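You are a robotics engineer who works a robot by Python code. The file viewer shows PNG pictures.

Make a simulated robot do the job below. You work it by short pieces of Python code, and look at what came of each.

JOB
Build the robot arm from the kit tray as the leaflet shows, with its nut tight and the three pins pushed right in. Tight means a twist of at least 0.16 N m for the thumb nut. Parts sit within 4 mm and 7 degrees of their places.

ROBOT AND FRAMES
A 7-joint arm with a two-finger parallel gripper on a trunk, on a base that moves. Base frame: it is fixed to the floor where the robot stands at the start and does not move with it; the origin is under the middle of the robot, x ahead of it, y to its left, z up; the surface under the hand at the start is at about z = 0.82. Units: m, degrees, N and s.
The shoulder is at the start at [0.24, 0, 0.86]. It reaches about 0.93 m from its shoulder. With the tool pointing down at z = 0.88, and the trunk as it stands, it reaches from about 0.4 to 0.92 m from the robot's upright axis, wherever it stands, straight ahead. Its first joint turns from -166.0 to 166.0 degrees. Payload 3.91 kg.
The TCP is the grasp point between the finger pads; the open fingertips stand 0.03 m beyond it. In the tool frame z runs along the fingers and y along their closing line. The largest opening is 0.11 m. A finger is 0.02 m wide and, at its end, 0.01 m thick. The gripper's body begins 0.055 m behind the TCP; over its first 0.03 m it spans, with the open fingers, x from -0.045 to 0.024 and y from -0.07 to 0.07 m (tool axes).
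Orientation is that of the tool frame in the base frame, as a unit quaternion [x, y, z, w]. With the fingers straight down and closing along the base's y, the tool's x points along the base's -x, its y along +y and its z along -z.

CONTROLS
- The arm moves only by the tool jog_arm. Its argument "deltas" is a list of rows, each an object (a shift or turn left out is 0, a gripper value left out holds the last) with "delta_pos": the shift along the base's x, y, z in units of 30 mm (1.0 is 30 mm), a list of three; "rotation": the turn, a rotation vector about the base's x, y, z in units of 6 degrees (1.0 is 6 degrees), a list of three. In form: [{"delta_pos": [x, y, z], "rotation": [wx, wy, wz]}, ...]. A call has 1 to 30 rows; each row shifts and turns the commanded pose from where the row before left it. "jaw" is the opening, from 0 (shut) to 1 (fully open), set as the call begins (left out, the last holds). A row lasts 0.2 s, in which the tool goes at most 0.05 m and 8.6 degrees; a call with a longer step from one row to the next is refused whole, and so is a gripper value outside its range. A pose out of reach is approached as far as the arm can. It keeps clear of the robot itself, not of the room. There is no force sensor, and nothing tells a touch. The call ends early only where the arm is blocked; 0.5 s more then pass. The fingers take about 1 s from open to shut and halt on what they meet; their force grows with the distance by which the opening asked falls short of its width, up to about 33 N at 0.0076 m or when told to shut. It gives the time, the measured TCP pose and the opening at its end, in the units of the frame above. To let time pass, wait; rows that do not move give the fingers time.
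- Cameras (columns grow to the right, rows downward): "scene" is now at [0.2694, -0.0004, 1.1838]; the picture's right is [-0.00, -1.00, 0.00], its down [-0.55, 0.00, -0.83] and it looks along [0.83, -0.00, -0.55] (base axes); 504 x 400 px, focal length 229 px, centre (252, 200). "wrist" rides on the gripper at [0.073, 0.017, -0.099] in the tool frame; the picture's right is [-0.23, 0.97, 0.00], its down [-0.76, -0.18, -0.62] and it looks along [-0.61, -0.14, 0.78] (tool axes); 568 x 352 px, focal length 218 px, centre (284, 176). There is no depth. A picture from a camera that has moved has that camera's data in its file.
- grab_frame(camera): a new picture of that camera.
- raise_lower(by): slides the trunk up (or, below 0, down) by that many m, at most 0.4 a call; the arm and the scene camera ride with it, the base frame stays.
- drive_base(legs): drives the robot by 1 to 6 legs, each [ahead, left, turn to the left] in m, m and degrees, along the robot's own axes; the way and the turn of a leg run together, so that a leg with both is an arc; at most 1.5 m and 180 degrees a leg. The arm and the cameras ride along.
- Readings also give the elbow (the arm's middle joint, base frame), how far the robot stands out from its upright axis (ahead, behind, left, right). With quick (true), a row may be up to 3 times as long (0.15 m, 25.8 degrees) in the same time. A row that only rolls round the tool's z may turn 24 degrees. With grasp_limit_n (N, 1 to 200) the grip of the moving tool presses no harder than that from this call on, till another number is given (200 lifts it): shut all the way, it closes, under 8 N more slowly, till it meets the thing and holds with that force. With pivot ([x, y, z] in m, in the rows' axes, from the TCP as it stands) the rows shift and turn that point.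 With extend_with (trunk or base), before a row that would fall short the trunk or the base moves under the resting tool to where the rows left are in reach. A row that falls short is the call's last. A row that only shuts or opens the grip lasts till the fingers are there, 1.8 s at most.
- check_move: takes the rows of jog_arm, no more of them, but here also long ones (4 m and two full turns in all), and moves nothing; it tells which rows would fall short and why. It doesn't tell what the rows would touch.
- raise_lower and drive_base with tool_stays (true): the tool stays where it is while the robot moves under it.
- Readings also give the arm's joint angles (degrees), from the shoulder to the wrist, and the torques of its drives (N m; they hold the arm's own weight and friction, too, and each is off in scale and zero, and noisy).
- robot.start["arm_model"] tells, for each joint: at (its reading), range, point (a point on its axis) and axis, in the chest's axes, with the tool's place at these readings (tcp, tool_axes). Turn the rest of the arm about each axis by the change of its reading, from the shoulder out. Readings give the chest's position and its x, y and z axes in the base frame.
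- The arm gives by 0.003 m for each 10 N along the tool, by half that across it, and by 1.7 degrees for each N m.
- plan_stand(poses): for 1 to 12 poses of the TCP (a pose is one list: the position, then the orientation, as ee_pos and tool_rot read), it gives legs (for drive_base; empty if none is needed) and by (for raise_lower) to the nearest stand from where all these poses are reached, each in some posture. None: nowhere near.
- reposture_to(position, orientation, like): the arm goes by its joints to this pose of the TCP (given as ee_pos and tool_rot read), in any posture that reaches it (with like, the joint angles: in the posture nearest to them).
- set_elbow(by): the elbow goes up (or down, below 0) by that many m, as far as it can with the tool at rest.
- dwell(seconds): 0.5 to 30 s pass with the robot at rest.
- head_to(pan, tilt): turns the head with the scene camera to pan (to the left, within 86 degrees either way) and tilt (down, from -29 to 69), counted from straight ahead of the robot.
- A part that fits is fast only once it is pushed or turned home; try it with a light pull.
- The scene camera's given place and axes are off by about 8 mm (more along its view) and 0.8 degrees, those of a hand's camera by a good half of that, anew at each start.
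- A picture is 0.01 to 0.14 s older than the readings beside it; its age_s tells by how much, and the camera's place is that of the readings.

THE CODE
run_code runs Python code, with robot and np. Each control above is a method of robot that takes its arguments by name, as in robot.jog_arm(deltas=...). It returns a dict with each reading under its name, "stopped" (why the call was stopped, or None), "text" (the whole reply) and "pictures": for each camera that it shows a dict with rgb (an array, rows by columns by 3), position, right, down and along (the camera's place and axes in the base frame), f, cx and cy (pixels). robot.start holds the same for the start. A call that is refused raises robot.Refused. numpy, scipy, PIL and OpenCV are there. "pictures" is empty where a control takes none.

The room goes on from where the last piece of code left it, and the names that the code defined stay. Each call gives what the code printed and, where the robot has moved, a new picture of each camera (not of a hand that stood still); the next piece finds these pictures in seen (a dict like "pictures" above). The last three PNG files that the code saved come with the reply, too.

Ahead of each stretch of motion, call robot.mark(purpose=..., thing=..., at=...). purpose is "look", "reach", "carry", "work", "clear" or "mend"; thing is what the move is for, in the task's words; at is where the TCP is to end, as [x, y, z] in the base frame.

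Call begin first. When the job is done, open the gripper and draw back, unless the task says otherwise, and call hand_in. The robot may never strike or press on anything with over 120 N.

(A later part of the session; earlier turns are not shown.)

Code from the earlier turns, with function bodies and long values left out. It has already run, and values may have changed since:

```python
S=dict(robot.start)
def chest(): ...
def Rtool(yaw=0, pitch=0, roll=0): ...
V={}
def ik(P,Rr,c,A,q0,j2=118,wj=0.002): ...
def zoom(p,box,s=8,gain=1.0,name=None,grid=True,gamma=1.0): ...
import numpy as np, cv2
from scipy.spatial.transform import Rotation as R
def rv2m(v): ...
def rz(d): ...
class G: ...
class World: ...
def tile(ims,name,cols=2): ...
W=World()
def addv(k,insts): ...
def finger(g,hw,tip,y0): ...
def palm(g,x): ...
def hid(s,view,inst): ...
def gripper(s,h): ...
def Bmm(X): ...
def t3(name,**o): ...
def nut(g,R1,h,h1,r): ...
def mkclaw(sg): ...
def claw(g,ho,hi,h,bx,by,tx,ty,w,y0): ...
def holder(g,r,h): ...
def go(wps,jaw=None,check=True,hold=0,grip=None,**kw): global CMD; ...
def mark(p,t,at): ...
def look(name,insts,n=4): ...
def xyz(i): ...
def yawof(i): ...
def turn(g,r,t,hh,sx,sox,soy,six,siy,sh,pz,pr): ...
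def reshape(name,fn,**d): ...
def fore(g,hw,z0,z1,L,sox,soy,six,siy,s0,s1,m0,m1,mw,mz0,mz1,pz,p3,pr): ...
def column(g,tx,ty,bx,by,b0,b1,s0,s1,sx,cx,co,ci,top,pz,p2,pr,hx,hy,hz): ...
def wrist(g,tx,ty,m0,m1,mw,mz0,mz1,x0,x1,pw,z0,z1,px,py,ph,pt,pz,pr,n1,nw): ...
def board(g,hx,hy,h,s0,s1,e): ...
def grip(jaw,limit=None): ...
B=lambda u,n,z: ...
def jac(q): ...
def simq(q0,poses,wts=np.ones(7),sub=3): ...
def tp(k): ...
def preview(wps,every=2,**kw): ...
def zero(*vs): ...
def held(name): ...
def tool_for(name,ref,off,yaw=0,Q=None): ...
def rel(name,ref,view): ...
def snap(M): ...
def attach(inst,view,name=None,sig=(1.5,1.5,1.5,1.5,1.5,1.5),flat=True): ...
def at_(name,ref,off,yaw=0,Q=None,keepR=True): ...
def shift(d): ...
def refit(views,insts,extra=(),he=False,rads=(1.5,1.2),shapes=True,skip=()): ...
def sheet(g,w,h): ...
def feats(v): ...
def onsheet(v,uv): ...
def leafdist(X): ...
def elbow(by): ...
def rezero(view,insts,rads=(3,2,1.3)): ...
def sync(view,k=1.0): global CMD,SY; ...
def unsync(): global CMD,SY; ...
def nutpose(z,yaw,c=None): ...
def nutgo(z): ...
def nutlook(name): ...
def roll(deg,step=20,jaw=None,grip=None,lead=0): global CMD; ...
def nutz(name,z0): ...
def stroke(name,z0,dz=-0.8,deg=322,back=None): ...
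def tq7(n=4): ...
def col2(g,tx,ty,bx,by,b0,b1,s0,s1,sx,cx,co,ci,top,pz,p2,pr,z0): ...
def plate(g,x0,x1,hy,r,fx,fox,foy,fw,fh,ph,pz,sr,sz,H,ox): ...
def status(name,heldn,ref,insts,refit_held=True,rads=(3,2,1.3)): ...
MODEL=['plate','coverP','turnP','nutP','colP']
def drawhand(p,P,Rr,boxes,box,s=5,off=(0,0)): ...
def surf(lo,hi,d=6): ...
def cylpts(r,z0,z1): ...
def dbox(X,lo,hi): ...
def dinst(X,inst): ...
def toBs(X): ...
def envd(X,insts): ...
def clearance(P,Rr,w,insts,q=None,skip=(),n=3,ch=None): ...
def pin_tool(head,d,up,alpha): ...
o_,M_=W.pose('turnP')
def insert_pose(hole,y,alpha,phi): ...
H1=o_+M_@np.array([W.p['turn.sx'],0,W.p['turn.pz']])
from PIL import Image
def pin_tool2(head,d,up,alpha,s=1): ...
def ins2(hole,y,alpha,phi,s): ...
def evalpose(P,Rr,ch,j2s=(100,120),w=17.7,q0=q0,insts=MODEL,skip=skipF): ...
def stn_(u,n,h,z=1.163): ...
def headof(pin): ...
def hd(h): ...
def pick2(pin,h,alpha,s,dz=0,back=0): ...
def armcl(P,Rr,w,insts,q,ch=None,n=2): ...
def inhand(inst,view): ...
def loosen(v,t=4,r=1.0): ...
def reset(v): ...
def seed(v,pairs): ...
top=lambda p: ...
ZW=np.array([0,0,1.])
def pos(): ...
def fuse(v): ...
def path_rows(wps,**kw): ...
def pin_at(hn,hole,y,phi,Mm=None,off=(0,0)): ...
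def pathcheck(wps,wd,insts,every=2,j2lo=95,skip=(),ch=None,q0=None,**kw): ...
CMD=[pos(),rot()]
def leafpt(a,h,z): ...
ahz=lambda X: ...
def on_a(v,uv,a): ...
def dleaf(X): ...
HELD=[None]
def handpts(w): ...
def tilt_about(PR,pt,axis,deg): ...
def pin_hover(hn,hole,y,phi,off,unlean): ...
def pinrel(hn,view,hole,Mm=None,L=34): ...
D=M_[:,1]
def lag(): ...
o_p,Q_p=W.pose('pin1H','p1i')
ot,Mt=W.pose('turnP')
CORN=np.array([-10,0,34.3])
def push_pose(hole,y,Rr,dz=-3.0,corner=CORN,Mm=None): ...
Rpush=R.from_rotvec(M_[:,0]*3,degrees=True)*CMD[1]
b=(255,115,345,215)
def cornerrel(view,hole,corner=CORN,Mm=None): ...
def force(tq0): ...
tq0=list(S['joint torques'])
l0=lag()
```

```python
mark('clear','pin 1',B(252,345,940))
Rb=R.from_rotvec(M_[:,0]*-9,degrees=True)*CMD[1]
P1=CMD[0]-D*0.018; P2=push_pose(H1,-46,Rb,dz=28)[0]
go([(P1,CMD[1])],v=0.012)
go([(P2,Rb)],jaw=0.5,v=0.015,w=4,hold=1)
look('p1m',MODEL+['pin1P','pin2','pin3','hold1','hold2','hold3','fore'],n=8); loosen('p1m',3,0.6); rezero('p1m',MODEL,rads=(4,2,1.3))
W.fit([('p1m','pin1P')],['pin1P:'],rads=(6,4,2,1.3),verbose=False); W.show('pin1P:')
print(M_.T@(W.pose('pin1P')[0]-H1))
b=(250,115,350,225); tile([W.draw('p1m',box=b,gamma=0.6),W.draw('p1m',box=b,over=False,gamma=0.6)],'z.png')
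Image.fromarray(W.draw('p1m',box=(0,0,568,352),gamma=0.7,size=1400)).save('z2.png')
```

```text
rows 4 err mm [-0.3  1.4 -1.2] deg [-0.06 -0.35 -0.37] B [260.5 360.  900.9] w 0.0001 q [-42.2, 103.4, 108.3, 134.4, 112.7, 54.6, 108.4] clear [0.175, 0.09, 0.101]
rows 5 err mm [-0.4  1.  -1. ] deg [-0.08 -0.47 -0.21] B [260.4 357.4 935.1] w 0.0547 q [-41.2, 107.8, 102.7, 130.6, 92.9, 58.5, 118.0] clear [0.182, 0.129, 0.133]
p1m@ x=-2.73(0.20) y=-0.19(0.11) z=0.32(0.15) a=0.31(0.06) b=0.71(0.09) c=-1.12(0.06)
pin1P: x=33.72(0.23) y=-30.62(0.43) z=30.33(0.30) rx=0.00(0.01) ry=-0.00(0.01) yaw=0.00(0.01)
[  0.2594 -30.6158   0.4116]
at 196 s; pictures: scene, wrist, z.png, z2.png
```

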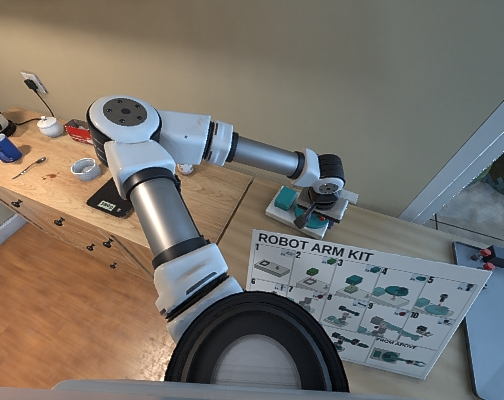

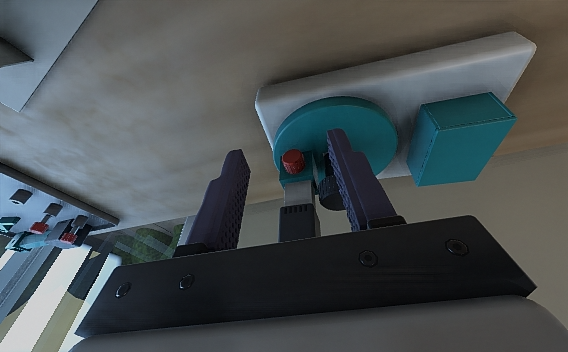

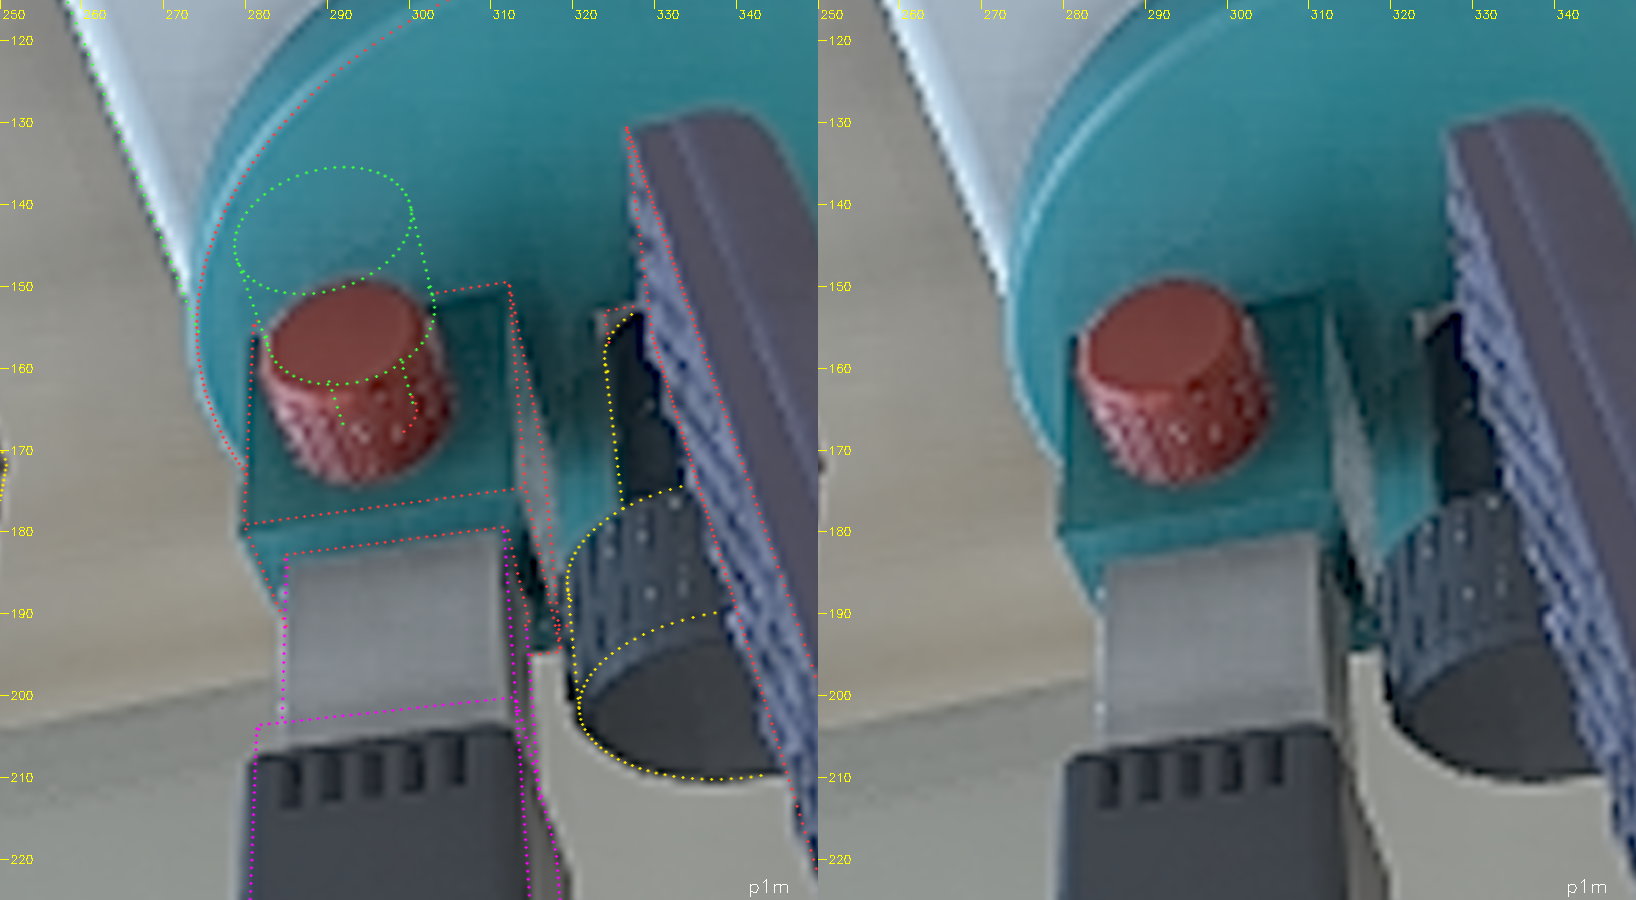

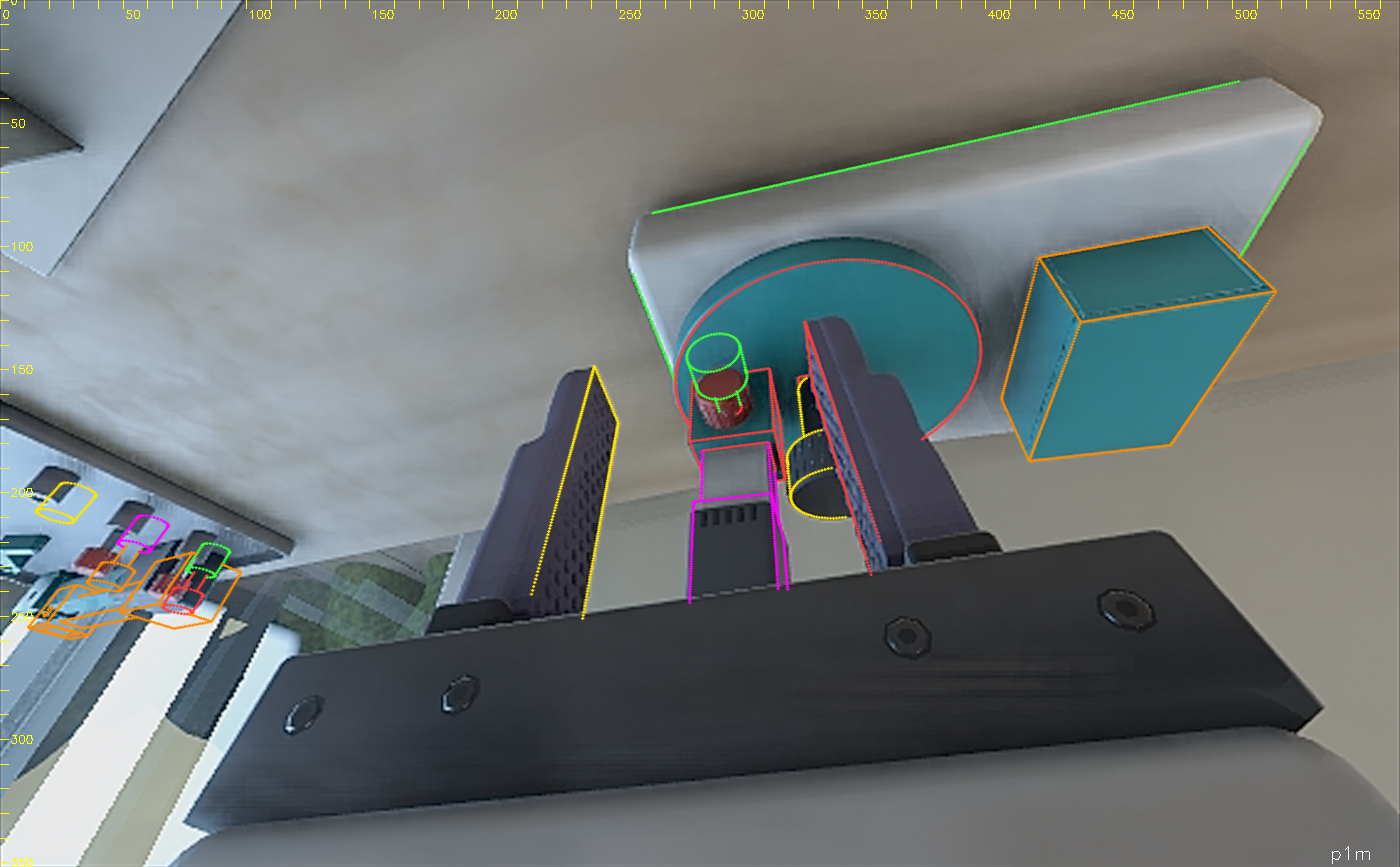

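```python
W.p['pin1P:y']=-15.5; W.prior['pin1P:y']=(-15.5,5); W.p['pin1P:x']=33.5; W.p['pin1P:z']=30.1
W.fit([('p1m',i) for i in MODEL+['pin1P']],['pin1P:','p1m@'],rads=(2,1.3),verbose=False); W.show('pin1P:'); W.show('p1m@')
b=(270,135,325,190); tile([W.draw('p1m',box=b,gamma=0.6),W.draw('p1m',box=b,over=False,gamma=0.6)],'z.png')
print({k:round(float(W.p[k]),2) for k in W.p if k.startswith('plate')})
# leaflet pictures again, for how deep the pins sit
print([k for k in V if k.startswith('L')])
```

```text
pin1P: x=33.79(0.18) y=-15.28(0.38) z=30.31(0.29) rx=0.00(0.01) ry=0.00(0.01) yaw=0.00(0.01)
p1m@ x=-2.72(0.20) y=-0.27(0.10) z=0.22(0.15) a=0.36(0.06) b=0.70(0.09) c=-1.11(0.06)
{'plate:x': 960.87, 'plate:y': -37.69, 'plate:z': 846.96, 'plate:rx': 0.0, 'plate:ry': 0.0, 'plate:yaw': -74.28, 'plate.x0': -138.92, 'plate.x1': 61.45, 'plate.hy': 64.88, 'plate.r': 4.17, 'plate.fx': -97.18, 'plate.fox': 20.88, 'plate.foy': 32.03, 'plate.fw': 1.9, 'plate.fh': 12.63, 'plate.ph': 7.65, 'plate.pz': 10.0, 'plate.sr': 3.24, 'plate.sz': 26.47, 'plate.H': 29.0, 'plate.ox': 1.2}
['L1', 'L2', 'L3']
at 196 s; pictures: z.png
```

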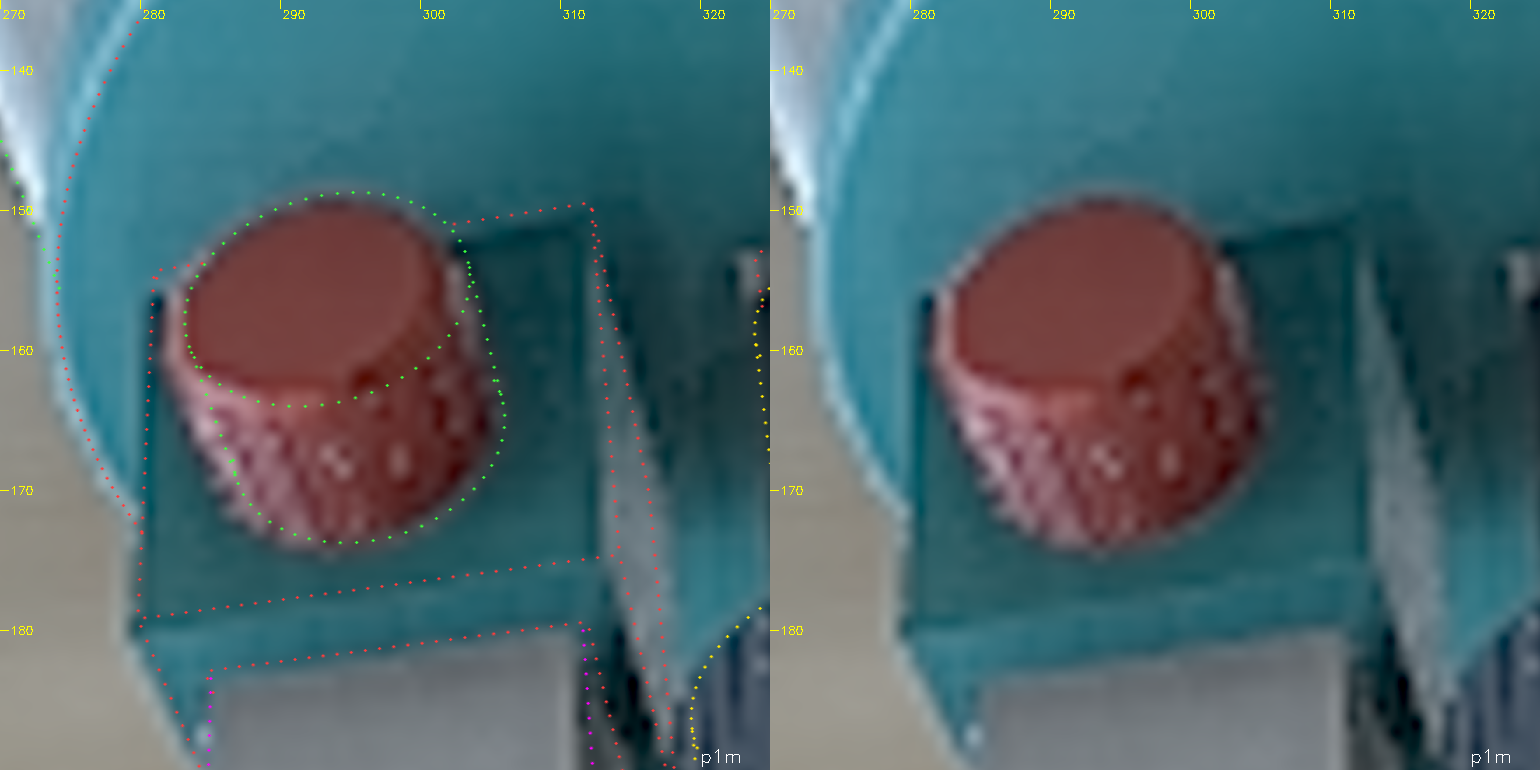

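```python
print({k:(round(float(W.p[k]),2),W.prior[k]) for k in W.p if k.startswith('turnP:') or k.startswith('colP:') or k.startswith('nutP:')})
sav=dict(W.p)
for v in ('p1i','p1k','p1l','p1m'):
    W.p.update({k:sav[k] for k in sav if k.startswith('turnP:')})
    W.prior['turnP:yaw']=(0,4)
    W.fit([(v,i) for i in MODEL if i!='nutP'],['turnP:',v+'@'],rads=(2,1.3),verbose=False); W.show('turnP:'); W.show(v+'@')
b=(255,100,400,225); Image.fromarray(W.draw('p1m',box=b,gamma=0.6,size=1300)).save('z.png')
```

```text
{'turnP:x': (0.94, (1.34, 1.5)), 'turnP:y': (0.37, (0.44, 1.5)), 'turnP:z': (-0.22, (0.5, 0.5)), 'turnP:rx': (0.0, (0.0, 0.001)), 'turnP:ry': (0.0, (0.0, 0.001)), 'turnP:yaw': (-0.05, (-0.48, 1.5)), 'nutP:x': (1.2, (1.2, 0.2)), 'nutP:y': (0.05, (0.05, 0.2)), 'nutP:z': (12.85, (12.85, 0.5)), 'nutP:rx': (0.0, (0.0, 0.001)), 'nutP:ry': (0.0, (0.0, 0.001)), 'nutP:yaw': (0.0, (0.0, 0.001)), 'colP:x': (33.53, (33.529999999999994, 0.4)), 'colP:y': (0.27, (0.27, 0.4)), 'colP:z': (13.62, (13.62, 0.7)), 'colP:rx': (0.0, (0.0, 0.3)), 'colP:ry': (0.0, (0.0, 0.3)), 'colP:yaw': (0.0, (0.0, 0.5))}
turnP: x=0.98(0.12) y=0.21(0.19) z=-0.66(0.17) yaw=0.78(0.51)
p1i@ x=-0.22(0.16) y=-0.97(0.11) z=0.85(0.18) a=0.32(0.08) b=0.53(0.08) c=0.32(0.06)
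turnP: x=0.96(0.10) y=0.18(0.22) z=-0.79(0.17) yaw=3.04(0.45)
p1k@ x=1.03(0.15) y=-0.09(0.12) z=0.39(0.16) a=0.20(0.07) b=0.52(0.07) c=0.24(0.06)
turnP: x=1.81(0.12) y=-0.99(0.21) z=-0.10(0.17) yaw=-0.10(0.80)
p1l@ x=-2.70(0.22) y=-0.68(0.14) z=-0.21(0.16) a=0.41(0.07) b=0.64(0.08) c=-0.44(0.09)
turnP: x=1.19(0.11) y=0.06(0.20) z=-0.44(0.23) yaw=2.70(0.31)
p1m@ x=-2.97(0.23) y=-0.59(0.18) z=0.39(0.19) a=0.38(0.08) b=0.59(0.10) c=-1.11(0.07)
at 196 s; pictures: z.png
```

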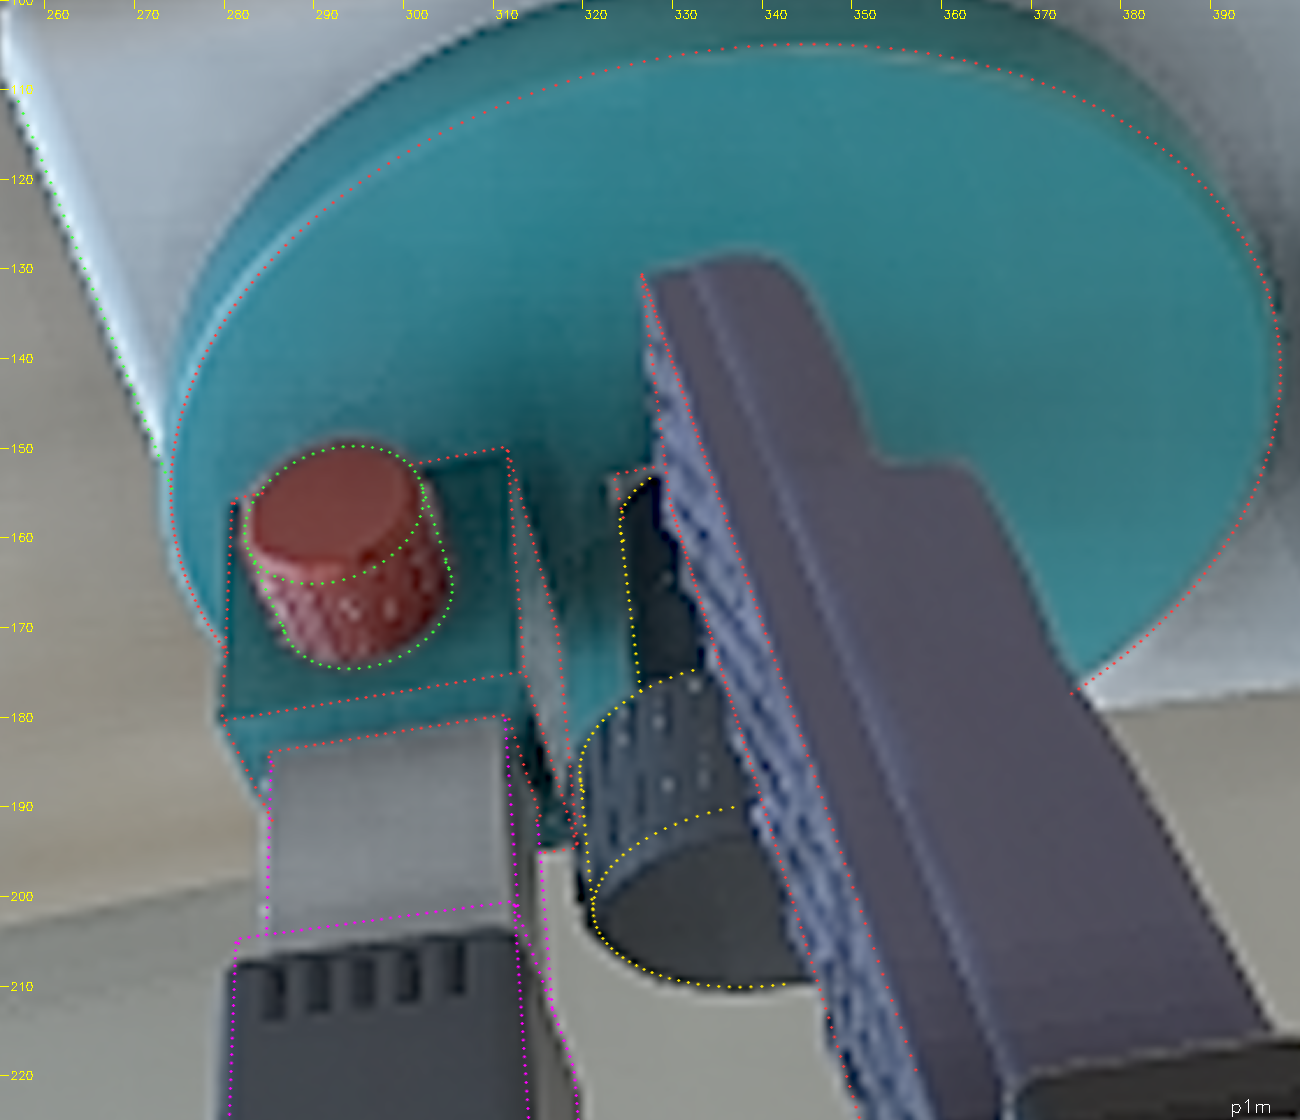

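```python
W.p.update({k:sav[k] for k in sav if k.startswith('turnP:')}); W.p['turnP:yaw']=2.6
# move the plate so that the last view agrees with the readings
def replate(view,keep=(0,0,0)):
    t,M=W.tool(view); o,Q=W.pose('plate')
    for k,a in zip('xyzabc',(0,0,W.p[view+'@z'],W.p[view+'@a'],W.p[view+'@b'],keep[2])): W.p[view+'@'+k]=a
    t2,M2=W.tool(view); dR=M2@M.T; dy=np.degrees(np.arctan2(dR[1,0],dR[0,0])); o2=t2+rz(dy)@(o-t)
    print('plate moved',np.round((o2-o)[:2],2),round(dy,2))
    for k,a in (('x',o2[0]),('y',o2[1]),('yaw',W.p['plate:yaw']+dy)): W.p['plate:'+k]=a; W.prior['plate:'+k]=(a,W.prior['plate:'+k][1])
rezero('p1m',MODEL,rads=(2,1.3)); replate('p1m',keep=(0,0,0.3)); rezero('p1m',MODEL,rads=(2,1.3))
MODEL=MODEL+['pin1P']
unsync()
w4=[(B(255,350,990),Rtool(18,2)),(B(245,365,1075),Rtool(60,0)),(B(235,400,1105),Rtool(135,0))]
rows=pathcheck(w4,55,MODEL,every=1,j2lo=100,w=8); print(len(rows),robot.check_move(deltas=rows[:30])['text'])
```

```text
p1m@ x=-2.72(0.21) y=-0.21(0.12) z=0.56(0.15) a=0.25(0.06) b=0.72(0.09) c=-1.10(0.06)
plate moved [1.56 1.53] 1.4
p1m@ x=-0.21(0.21) y=0.23(0.12) z=0.74(0.15) a=0.13(0.06) b=0.68(0.09) c=0.22(0.06)
0 [259, 355, 957] [-40, 110, 100, 129, 85, 63, 120] 103 | low [-41, 100, 95, 129, 90, 74, 120] 0.0 [(16, 'side', 'colP'), (37, 'body', 'colP')]
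1 [255, 351, 990] [-39, 114, 96, 126, 76, 70, 121] 133 | low [-40, 100, 89, 126, 83, 83, 119] 0.0 [(39, 'side', 'colP'), (46, 'fing', 'colP')]
2 [253, 353, 1008] [-39, 115, 94, 125, 72, 72, 116] 148 | low [-39, 100, 86, 125, 81, 87, 112] 0.0 [(41, 'fing', 'colP'), (54, 'cam', 'leaf')]
3 [251, 356, 1024] [-40, 117, 93, 123, 69, 72, 110] 145 | low [-39, 100, 84, 123, 79, 89, 105] 0.0 [(34, 'fing', 'colP'), (62, 'cam', 'leaf')]
4 [249, 359, 1040] [-40, 119, 92, 122, 66, 73, 104] 141 | low [-39, 100, 82, 122, 78, 91, 98] 0.0 [(27, 'fing', 'colP'), (70, 'cam', 'leaf')]
5 [247, 362, 1055] [-41, 121, 91, 121, 64, 74, 98] 137 | low [-39, 100, 79, 121, 76, 94, 91] 0.0 [(23, 'fing', 'colP'), (83, 'cam', 'leaf')]
6 [246, 365, 1068] [-41, 123, 90, 119, 61, 74, 93] 133 | low [-39, 100, 78, 119, 75, 96, 84] 0.0 [(27, 'fing', 'colP'), (95, 'cam', 'leaf')]
7 [244, 368, 1076] [-41, 124, 90, 118, 60, 75, 86] 129 | low [-38, 100, 77, 118, 75, 97, 77] 0.0 [(32, 'fing', 'colP'), (105, 'cam', 'leaf')]
8 [243, 371, 1080] [-41, 124, 90, 117, 59, 76, 79] 126 | low [-38, 100, 76, 117, 75, 97, 70] 0.0 [(35, 'fing', 'colP'), (113, 'cam', 'leaf')]
9 [242, 375, 1084] [-41, 124, 90, 116, 59, 76, 72] 122 | low [-38, 100, 76, 116, 75, 98, 62] 0.0 [(38, 'fing', 'colP'), (109, 'body', 'wall')]
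10 [241, 379, 1087] [-41, 124, 90, 115, 59, 76, 64] 118 | low [-37, 100, 76, 115, 75, 98, 55] 0.0 [(41, 'fing', 'colP'), (104, 'body', 'wall')]
11 [240, 382, 1090] [-40, 124, 90, 115, 59, 77, 57] 115 | low [-37, 100, 75, 114, 75, 99, 48] 0.0 [(44, 'fing', 'colP'), (101, 'body', 'wall')]
12 [239, 386, 1093] [-40, 124, 90, 114, 58, 77, 50] 111 | low [-37, 100, 75, 114, 75, 99, 40] 0.0 [(47, 'fing', 'colP'), (99, 'body', 'wall')]
13 [238, 389, 1096] [-40, 124, 90, 113, 58, 78, 43] 108 | low [-36, 100, 75, 113, 75, 100, 33] 0.0 [(51, 'fing', 'colP'), (97, 'body', 'wall')]
14 [237, 393, 1099] [-40, 124, 90, 112, 58, 78, 35] 104 | low [-36, 100, 75, 112, 75, 100, 26] 0.0 [(55, 'fing', 'colP'), (93, 'body', 'wall')]
15 [236, 397, 1102] [-39, 124, 90, 111, 58, 79, 28] 100 | low [-36, 100, 74, 111, 75, 101, 19] 0.0 [(59, 'fing', 'colP'), (87, 'body', 'wall')]
16 [235, 399, 1104] [-39, 124, 90, 110, 58, 79, 23] 98 | low [-36, 100, 74, 110, 75, 101, 14] 0.0 [(62, 'fing', 'colP'), (84, 'body', 'wall')]
17 [235, 400, 1105] [-39, 124, 90, 110, 58, 79, 22] 97 | low [-35, 100, 74, 110, 75, 101, 12] 0.0 [(63, 'fing', 'colP'), (83, 'body', 'wall')]
18 every row is in reach
at 196 s; pictures: scene, wrist
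```

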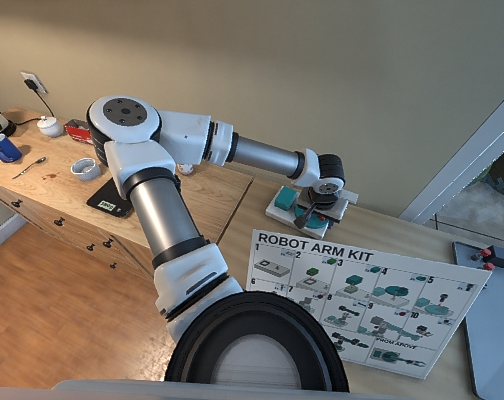

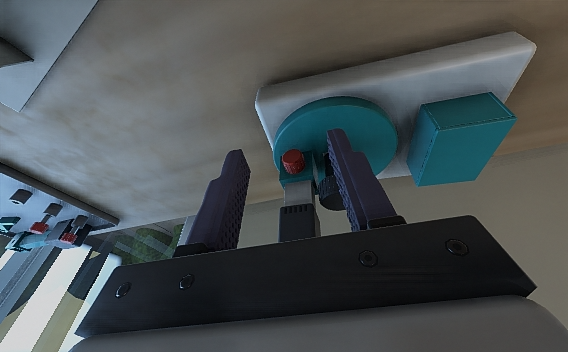

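```python
ns=W.inst['nutP']['shape']; NP={k.split('.')[1]:float(v) for k,v in W.p.items() if k.startswith(ns+'.')}; print(NP)
g=W.geom(ns); print(g.cyls)
from scipy.ndimage import map_coordinates
# earlier views were fitted to the plate's old place: refit them to the new one
def carry_view(v,o_old,yaw_old):
    t,M=W.tool(v); o,_=W.pose('plate'); dy=W.p['plate:yaw']-yaw_old; t2=o+rz(dy)@(t-o_old); 
    for k,a in zip('xyz',t2-t): W.p[v+'@'+k]+=a; W.prior[v+'@'+k]=(W.p[v+'@'+k],2)
    W.p[v+'@c']+=dy; W.prior[v+'@c']=(W.p[v+'@c'],0.5)
o_old=np.array([sav['plate:x'],sav['plate:y'],sav['plate:z']])
for v in ('p1g','p1h','p1i','p1j','p1k','p1l'):
    carry_view(v,o_old,sav['plate:yaw']); rezero(v,['plate','coverP','nutP'],rads=(2,1.3))
big=max(g.cyls,key=lambda c:c[2]); z0,z1,rr=big[0][2],big[1][2],big[2]
ims=[]
for v in ('p1j','p1k','p1l'):
    o,M=W.pose('nutP'); an=np.radians(np.linspace(-150,-30,481)); zz=np.linspace(z0+1,z1-1,40)
    X=o+np.array([[rr*np.cos(a),rr*np.sin(a),z] for z in zz for a in an])@M.T; uv=W.project(v,X)
    im=map_coordinates(V[v]['f32'].mean(2),[uv[:,1],uv[:,0]],order=3).reshape(len(zz),len(an))
    im=np.clip((im-im.mean())/im.std()*45+128,0,255); ims.append(np.repeat(np.repeat(im,4,0),3,1)); ims.append(np.zeros((6,481*3)))
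Image.fromarray(np.vstack(ims).astype(np.uint8)).save('z.png')
tile([zoom(V[v],(310,150,380,240),s=8,gamma=0.6) for v in ('p1j','p1k','p1l')],'z2.png',cols=3)
```

```text
{'R1': 15.738128395412101, 'h': 48.641806232953634, 'h1': 32.817250106507906, 'r': 8.88146284543345}
[(array([ 0.    ,  0.    , 32.8173]), array([ 0.    ,  0.    , 48.6418]), np.float64(15.738128395412101), 2), (array([0., 0., 0.]), array([ 0.    ,  0.    , 32.8173]), np.float64(8.88146284543345), 2)]
p1g@ x=3.03(0.24) y=-0.60(0.14) z=0.44(0.24) a=0.16(0.08) b=0.74(0.11) c=1.83(0.08)
p1h@ x=2.96(0.21) y=-1.73(0.11) z=0.33(0.20) a=0.31(0.08) b=0.83(0.10) c=1.96(0.08)
p1i@ x=2.52(0.14) y=-0.01(0.08) z=0.93(0.14) a=0.23(0.06) b=0.69(0.08) c=1.71(0.05)
p1j@ x=3.44(0.17) y=0.41(0.09) z=-0.11(0.14) a=0.18(0.06) b=0.89(0.09) c=1.84(0.06)
p1k@ x=3.97(0.14) y=0.74(0.07) z=0.29(0.12) a=0.16(0.05) b=0.73(0.08) c=1.67(0.05)
p1l@ x=-1.59(0.14) y=0.55(0.07) z=0.26(0.12) a=0.18(0.05) b=0.80(0.08) c=0.34(0.05)
at 196 s; pictures: z.png, z2.png
```

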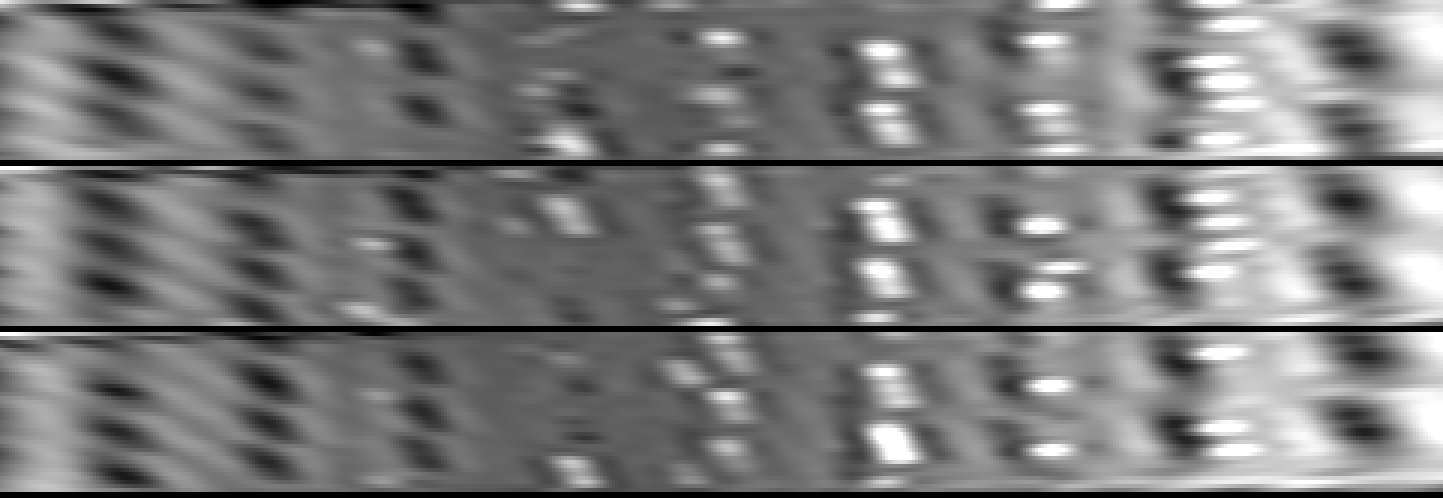

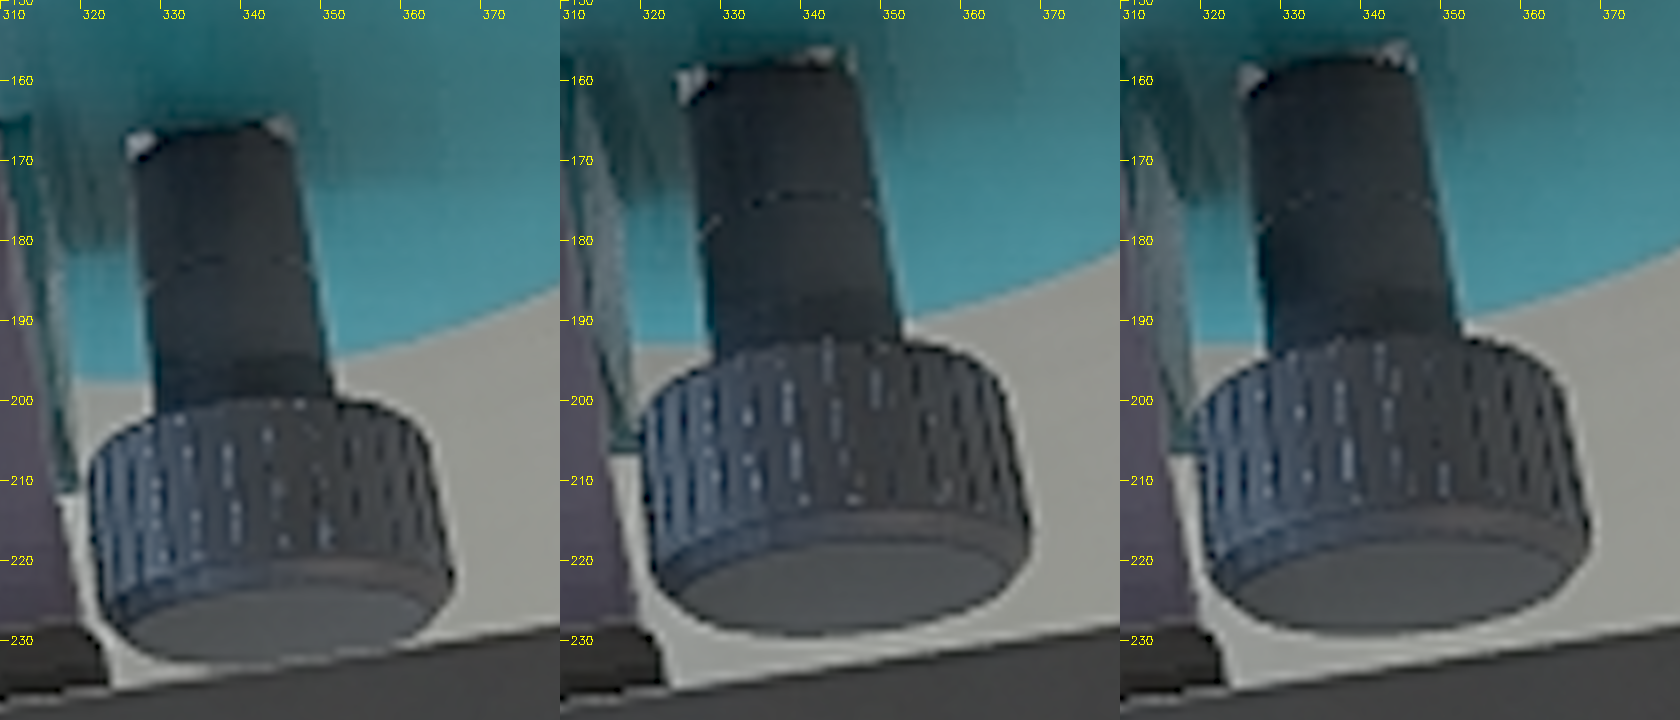

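```python
mark('reach','forearm',B(783,484,862))
go(w4,w=8,jaw=0.5)
look('f0',MODEL,n=8); loosen('f0',2,0.4); rezero('f0',['plate','coverP','nutP'],rads=(4,2,1.3))
W.fit([('f0',i) for i in MODEL],['turnP:','f0@'],rads=(3,2,1.3),verbose=False); W.show('turnP:'); W.show('f0@')
b=(190,10,400,240); tile([W.draw('f0',box=b,gamma=0.8),W.draw('f0',box=b,over=False,gamma=0.8)],'z.png')
```

```text
rows 18 err mm [-0.9 -0.1 -0.6] deg [ 0.26  0.02 -0.18] B [ 234.7  399.1 1104.4] w 0.0547 q [-37.7, 108.7, 80.0, 110.5, 69.2, 92.6, 14.9] clear [0.183, 0.236, 0.228]
f0@ x=-1.40(0.88) y=1.38(0.68) z=0.09(0.36) a=0.23(0.15) b=0.09(0.19) c=-0.34(0.08)
turnP: x=0.69(0.18) y=-0.22(0.14) z=0.54(0.35) yaw=2.68(0.16)
f0@ x=-1.15(0.25) y=1.74(0.29) z=0.15(0.29) a=0.15(0.06) b=0.14(0.05) c=-0.34(0.08)
at 200 s; pictures: scene, wrist, z.png
```

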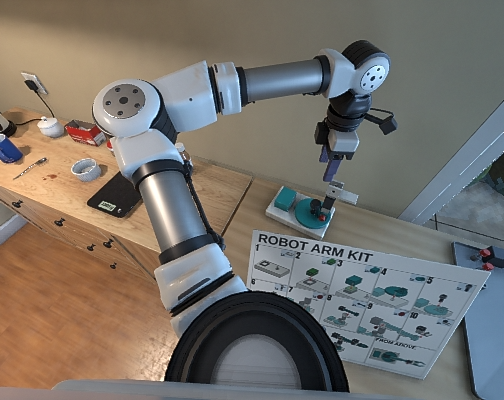

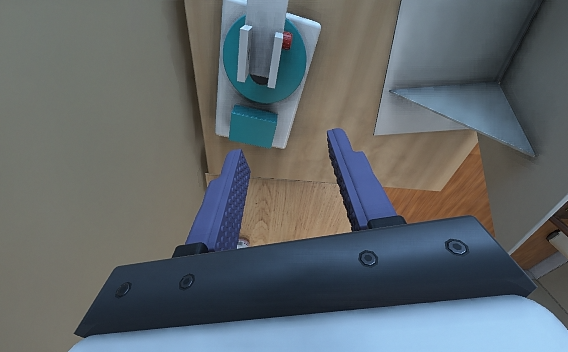

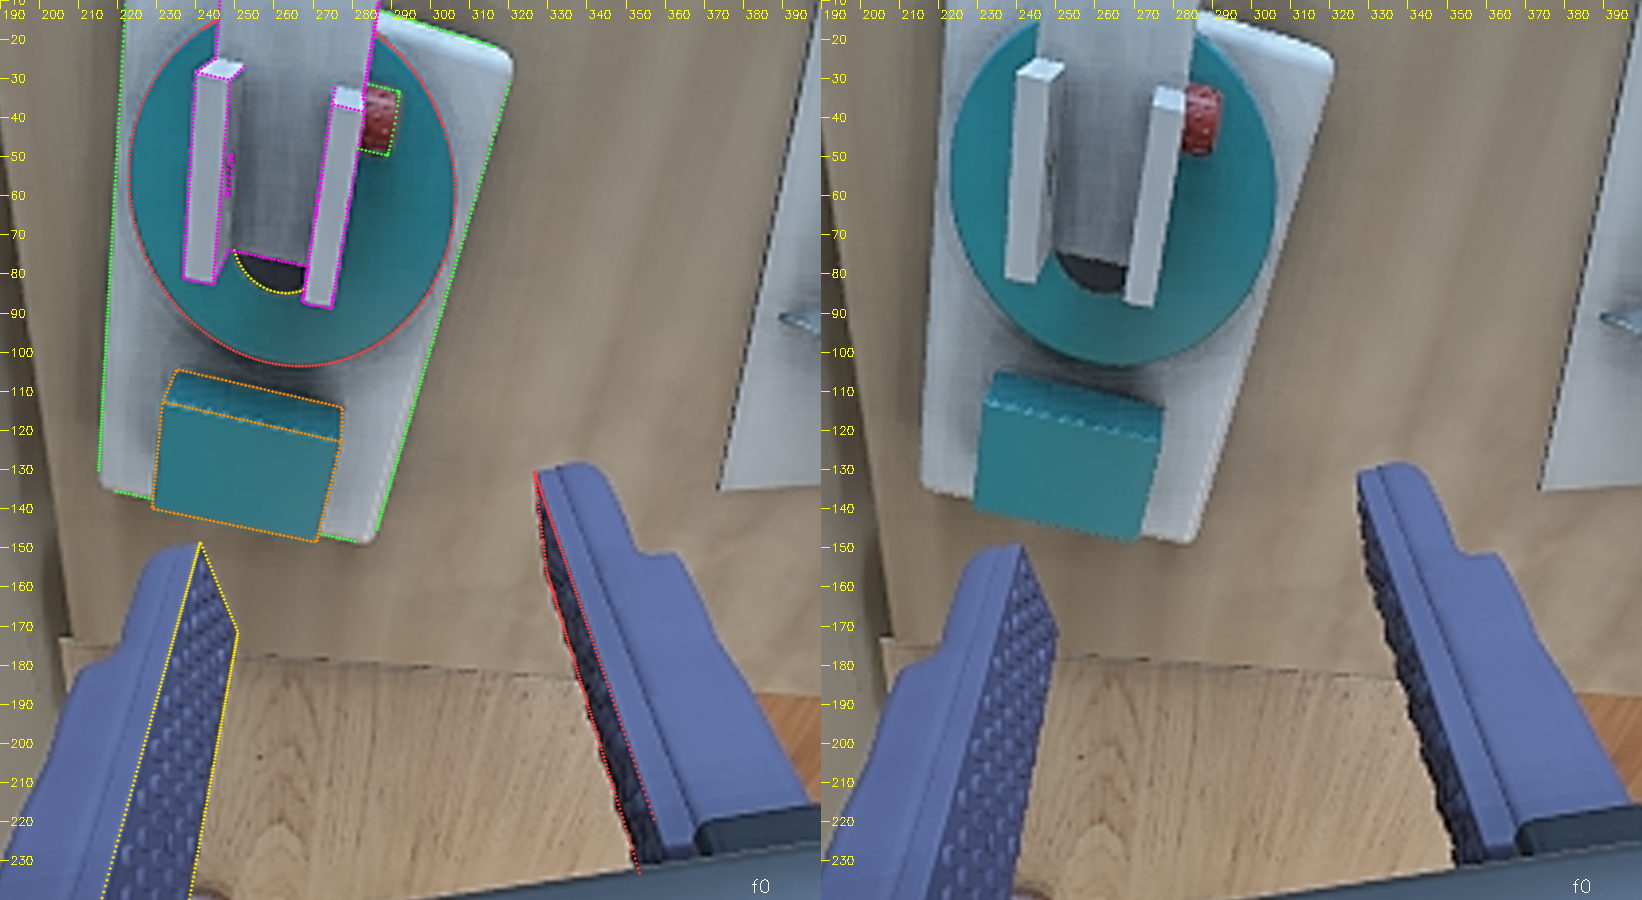

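```python
W.p['turnP:z']=sav['turnP:z']; W.p['turnP:x']=0.9; W.p['turnP:y']=0.1
def holes():
    global o_,M_,H1,H2,H3
    o_,M_=W.pose('turnP'); oc,Mc=W.pose('colP'); H1=o_+M_@[33.45,0,30.0]; H2=oc+Mc@[0,0,137.7]
    of,Mf=W.pose('foreP' if 'foreP' in W.inst else 'foreX'); H3=of+Mf@[114.8,0,22.7]
holes(); print(np.round(Bmm(H2)),np.round(Bmm(H3)))
ch=stn_(436,-268,22)
for nm,Hh,ins in (('pin2',H2,MODEL+['foreX']),('pin3',H3,MODEL+['foreX','wristX'])):
  for s,al in ((-1,72),(-1,76),(-1,80),(1,63)):
    for phi in (0,-10,10):
        P,Rr=ins2(Hh,-60,al,phi,s); o=''
        for j2 in (90,105):
            q,e=ik(P,Rr,*ch,[-70,100,85,115,80,80,160 if s<0 else -20],j2=j2); o+=f' {np.round(q).astype(int).tolist()} {armcl(P,Rr,17,ins,q,ch=ch,n=1)[0][0]}'
        P2,R2=ins2(Hh,-26,al,phi,s)
        print(nm,s,al,phi,clearance(P,Rr,17,ins,n=1),[c for c in clearance(P2,R2,17,ins,n=9) if c[1]!='fing'][:1],o)
```

```text
[274. 423. 998.] [ 388.  413. 1002.]
pin2 -1 72 0 [(26, 'cam', 'leaf')] [(57, 'cam', 'leaf')]  [-99, 90, 81, 130, 93, 81, 151] 71 [-100, 105, 88, 130, 86, 66, 151] 99
pin2 -1 72 -10 [(29, 'cam', 'leaf')] [(52, 'body', 'foreX')]  [-101, 90, 82, 125, 83, 76, 156] 69 [-102, 105, 89, 125, 74, 62, 159] 97
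pin2 -1 72 10 [(22, 'cam', 'leaf')] [(52, 'cam', 'leaf')]  [-95, 90, 81, 134, 102, 87, 146] 69 [-97, 105, 87, 134, 96, 73, 143] 96
pin2 -1 76 0 [(34, 'cam', 'leaf')] [(61, 'body', 'foreX')]  [-96, 90, 80, 127, 91, 86, 151] 71 [-98, 105, 88, 127, 83, 71, 151] 105
pin2 -1 76 -10 [(37, 'fing', 'foreX')] [(51, 'body', 'foreX')]  [-98, 90, 81, 123, 82, 81, 156] 69 [-100, 105, 89, 123, 72, 66, 160] 103
pin2 -1 76 10 [(30, 'cam', 'leaf')] [(62, 'cam', 'leaf')]  [-93, 90, 80, 131, 100, 92, 146] 69 [-94, 105, 87, 131, 93, 77, 144] 102
pin2 -1 80 0 [(37, 'fing', 'foreX')] [(60, 'body', 'foreX')]  [-93, 90, 80, 125, 89, 90, 151] 70 [-95, 105, 88, 125, 81, 75, 152] 109
pin2 -1 80 -10 [(38, 'fing', 'foreX')] [(50, 'body', 'foreX')]  [-96, 90, 81, 120, 80, 85, 156] 69 [-97, 105, 89, 120, 71, 70, 160] 107
pin2 -1 80 10 [(37, 'fing', 'foreX')] [(63, 'body', 'foreX')]  [-90, 90, 80, 129, 98, 95, 146] 68 [-92, 105, 87, 129, 90, 80, 145] 107
pin2 1 63 0 [(36, 'fing', 'foreX')] [(64, 'body', 'foreX')]  [-105, 90, 83, 135, 98, 71, -30] 65 [-106, 105, 89, 135, 93, 56, -31] 82
pin2 1 63 -10 [(36, 'fing', 'foreX')] [(55, 'body', 'foreX')]  [-107, 90, 84, 131, 88, 66, -24] 63 [-108, 105, 91, 131, 80, 51, -22] 80
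pin2 1 63 10 [(36, 'fing', 'foreX')] [(69, 'body', 'foreX')]  [-102, 90, 83, 139, 108, 78, -34] 63 [-103, 105, 89, 139, 104, 63, -39] 78
pin3 -1 72 0 [(0, 'cam', 'leaf')] [(29, 'cam', 'leaf')]  [-86, 90, 79, 139, 96, 86, 129] 70 [-88, 105, 84, 139, 90, 71, 128] 101
pin3 -1 72 -10 [(1, 'cam', 'leaf')] [(33, 'cam', 'leaf')]  [-91, 90, 80, 137, 88, 77, 134] 70 [-93, 105, 86, 137, 82, 62, 136] 98
pin3 -1 72 10 [(-2, 'cam', 'leaf')] [(25, 'cam', 'leaf')]  [-80, 90, 79, 141, 102, 95, 125] 63 [-82, 105, 84, 141, 97, 80, 122] 96
pin3 -1 76 0 [(7, 'cam', 'leaf')] [(38, 'cam', 'leaf')]  [-84, 90, 78, 136, 92, 89, 129] 68 [-86, 105, 84, 136, 86, 74, 130] 107
pin3 -1 76 -10 [(9, 'cam', 'leaf')] [(41, 'cam', 'leaf')]  [-89, 90, 79, 134, 85, 81, 135] 69 [-91, 105, 86, 134, 78, 66, 137] 105
pin3 -1 76 10 [(5, 'cam', 'leaf')] [(33, 'cam', 'leaf')]  [-78, 90, 79, 138, 99, 98, 125] 60 [-80, 105, 84, 138, 93, 83, 123] 104
pin3 -1 80 0 [(18, 'cam', 'leaf')] [(46, 'cam', 'leaf')]  [-81, 90, 78, 134, 89, 92, 130] 65 [-84, 105, 84, 134, 83, 77, 131] 112
pin3 -1 80 -10 [(20, 'cam', 'leaf')] [(46, 'body', 'wristX')]  [-86, 90, 79, 131, 82, 84, 136] 68 [-88, 105, 86, 131, 75, 69, 139] 110
pin3 -1 80 10 [(15, 'cam', 'leaf')] [(41, 'cam', 'leaf')]  [-76, 90, 79, 136, 96, 101, 125] 57 [-78, 105, 84, 136, 89, 86, 124] 110
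pin3 1 63 0 [(26, 'side', 'leaf')] [(55, 'body', 'wristX')]  [-91, 90, 81, 145, 104, 78, -53] 68 [-93, 105, 86, 145, 100, 64, -56] 78
pin3 1 63 -10 [(29, 'fing', 'wristX')] [(54, 'body', 'wristX')]  [-96, 90, 82, 143, 96, 69, -48] 66 [-98, 105, 87, 143, 92, 54, -50] 78
pin3 1 63 10 [(20, 'side', 'leaf')] [(49, 'side', 'leaf')]  [-85, 90, 81, 147, 111, 89, -57] 65 [-87, 105, 86, 147, 107, 74, -61] 74
at 200 s; pictures: none, as the robot has not moved
```

```python
c0,A0=stn_(436,-268,22); c1,A1=chest()
P,Rr=ins2(H2,-60,74,0,-1); P1=c1+A1@(A0.T@(P-c0)); R1=R.from_matrix(A1@A0.T)*Rr
Pm=c1+A1@(A0.T@(B(300,400,1100)-c0)); Rm1=R.from_matrix(A1@A0.T)*Rtool(60,0)
rows,poses=path_rows([(Pm,Rm1),(P1,R1)]); print(np.round(simq(S['joint angles'],poses)[-1]),len(rows)); print(robot.check_move(deltas=rows[:30])['text'])
for stn in ((436,-268,22),(436,-300,25),(436,-268,30)):
    ch=stn_(*stn)
    for pin,al in (('pin2',74),('pin3',80)):
        for h in (38,45,52):
            P,Rr=pick2(pin,h,al,-1); o=''
            for dz,j2 in ((0,95),(0,104),(30,100)):
                q,e=ik(P+[0,0,dz/1000],Rr,*ch,[10,100,130,120,130,100,-150],j2=j2); c=armcl(P+[0,0,dz/1000],Rr,40,['claw1'],q,ch=ch,n=1)[0]
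                o+=f' {np.round(q).astype(int).tolist()} e{e:.1f} {c[0]}{c[1][0]}{c[2][0]}'
            print(stn,pin,h,o,clearance(P,Rr,36,['hold1','hold2','claw1'] if pin=='pin3' else ['hold1','pin3'],n=1))
```

```text
[-96.  81.  76. 129.  96.  92. 151.] 16
every row is in reach
(436, -268, 22) pin2 38  [6, 95, 131, 111, 148, 110, -145] e0.0 28fl [15, 104, 142, 111, 136, 102, -156] e0.0 66wt [6, 100, 131, 114, 144, 109, -145] e0.0 43fl [(25, 'fing', 'rim')]
(436, -268, 22) pin2 45  [9, 95, 131, 106, 140, 112, -148] e0.0 41ul [19, 104, 142, 106, 127, 102, -157] e0.0 66wt [9, 100, 130, 109, 136, 111, -148] e0.0 57fl [(23, 'fing', 'pin3')]
(436, -268, 22) pin2 52  [12, 95, 131, 101, 133, 113, -150] e0.0 41ul [22, 104, 143, 101, 119, 103, -158] e0.0 66wt [12, 100, 131, 104, 129, 113, -150] e0.0 66ul [(21, 'fing', 'pin3')]
(436, -268, 22) pin3 38  [7, 95, 136, 104, 152, 108, -145] e0.0 35fl [17, 103, 147, 104, 139, 100, -155] e0.0 43wt [7, 100, 135, 107, 148, 107, -145] e0.0 48fl [(-2, 'side', 'hold1')]
(436, -268, 22) pin3 45  [11, 95, 136, 99, 143, 109, -147] e0.0 39ul [20, 102, 147, 99, 131, 101, -155] e0.0 43wt [11, 100, 136, 102, 140, 109, -147] e0.0 63fl [(2, 'side', 'hold1')]
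(436, -268, 22) pin3 52  [15, 95, 136, 93, 135, 110, -148] e0.0 40ul [23, 101, 147, 93, 124, 103, -155] e0.0 43wt [15, 100, 137, 97, 131, 110, -149] e0.0 65ul [(13, 'side', 'hold1')]
(436, -300, 25) pin2 38  [9, 95, 131, 106, 149, 106, -142] e0.0 9fl [18, 104, 143, 106, 137, 98, -152] e0.0 57fl [9, 100, 130, 108, 145, 105, -142] e0.0 28fl [(25, 'fing', 'rim')]
(436, -300, 25) pin2 45  [12, 95, 131, 101, 141, 108, -144] e0.0 23fl [22, 104, 144, 101, 128, 98, -154] e0.0 66wt [12, 100, 131, 104, 137, 107, -144] e0.0 43fl [(23, 'fing', 'pin3')]
(436, -300, 25) pin2 52  [16, 95, 131, 95, 134, 109, -146] e0.0 36fl [26, 104, 145, 95, 119, 98, -154] e0.0 66wt [16, 100, 132, 98, 130, 109, -146] e0.0 57fl [(21, 'fing', 'pin3')]
(436, -300, 25) pin3 38  [11, 95, 136, 98, 152, 103, -142] e0.0 15fl [20, 102, 147, 98, 140, 96, -152] e0.0 43wt [11, 100, 136, 101, 148, 102, -143] e0.0 33fl [(-2, 'side', 'hold1')]
(436, -300, 25) pin3 45  [15, 95, 136, 93, 143, 105, -144] e0.0 29fl [23, 101, 147, 93, 132, 98, -151] e0.0 43wt [15, 100, 137, 96, 140, 104, -144] e0.0 48fl [(2, 'side', 'hold1')]
(436, -300, 25) pin3 52  [19, 95, 138, 87, 135, 106, -145] e0.0 42ul [26, 100, 147, 87, 125, 100, -150] e0.0 43wt [20, 100, 139, 90, 131, 105, -145] e0.0 63fl [(13, 'side', 'hold1')]
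(436, -268, 30) pin2 38  [19, 95, 131, 106, 145, 109, -144] e0.0 22fl [28, 104, 142, 106, 132, 100, -154] e0.0 63fl [19, 100, 130, 109, 141, 108, -145] e0.0 38fl [(25, 'fing', 'rim')]
(436, -268, 30) pin2 45  [22, 95, 131, 101, 137, 110, -147] e0.0 35fl [32, 104, 144, 101, 124, 100, -156] e0.0 66wt [22, 100, 131, 104, 133, 110, -147] e0.0 52fl [(23, 'fing', 'pin3')]
(436, -268, 30) pin2 52  [25, 95, 131, 95, 130, 112, -149] e0.0 41ul [35, 104, 145, 95, 115, 100, -156] e0.0 66wt [25, 100, 132, 98, 126, 111, -149] e0.0 64fl [(21, 'fing', 'pin3')]
(436, -268, 30) pin3 38  [20, 95, 136, 99, 148, 106, -144] e0.0 28fl [29, 102, 147, 99, 136, 99, -153] e0.0 43wt [21, 100, 136, 102, 144, 105, -144] e0.0 42fl [(-2, 'side', 'hold1')]
(436, -268, 30) pin3 45  [24, 95, 136, 93, 140, 107, -146] e0.0 40fl [32, 101, 147, 93, 129, 100, -153] e0.0 43wt [24, 100, 137, 97, 136, 107, -146] e0.0 57fl [(2, 'side', 'hold1')]
(436, -268, 30) pin3 52  [28, 95, 138, 87, 132, 108, -147] e0.0 40ul [35, 100, 147, 87, 122, 102, -152] e0.0 43wt [28, 100, 138, 91, 128, 108, -147] e0.0 65ul [(13, 'side', 'hold1')]
at 200 s; pictures: scene, wrist
```

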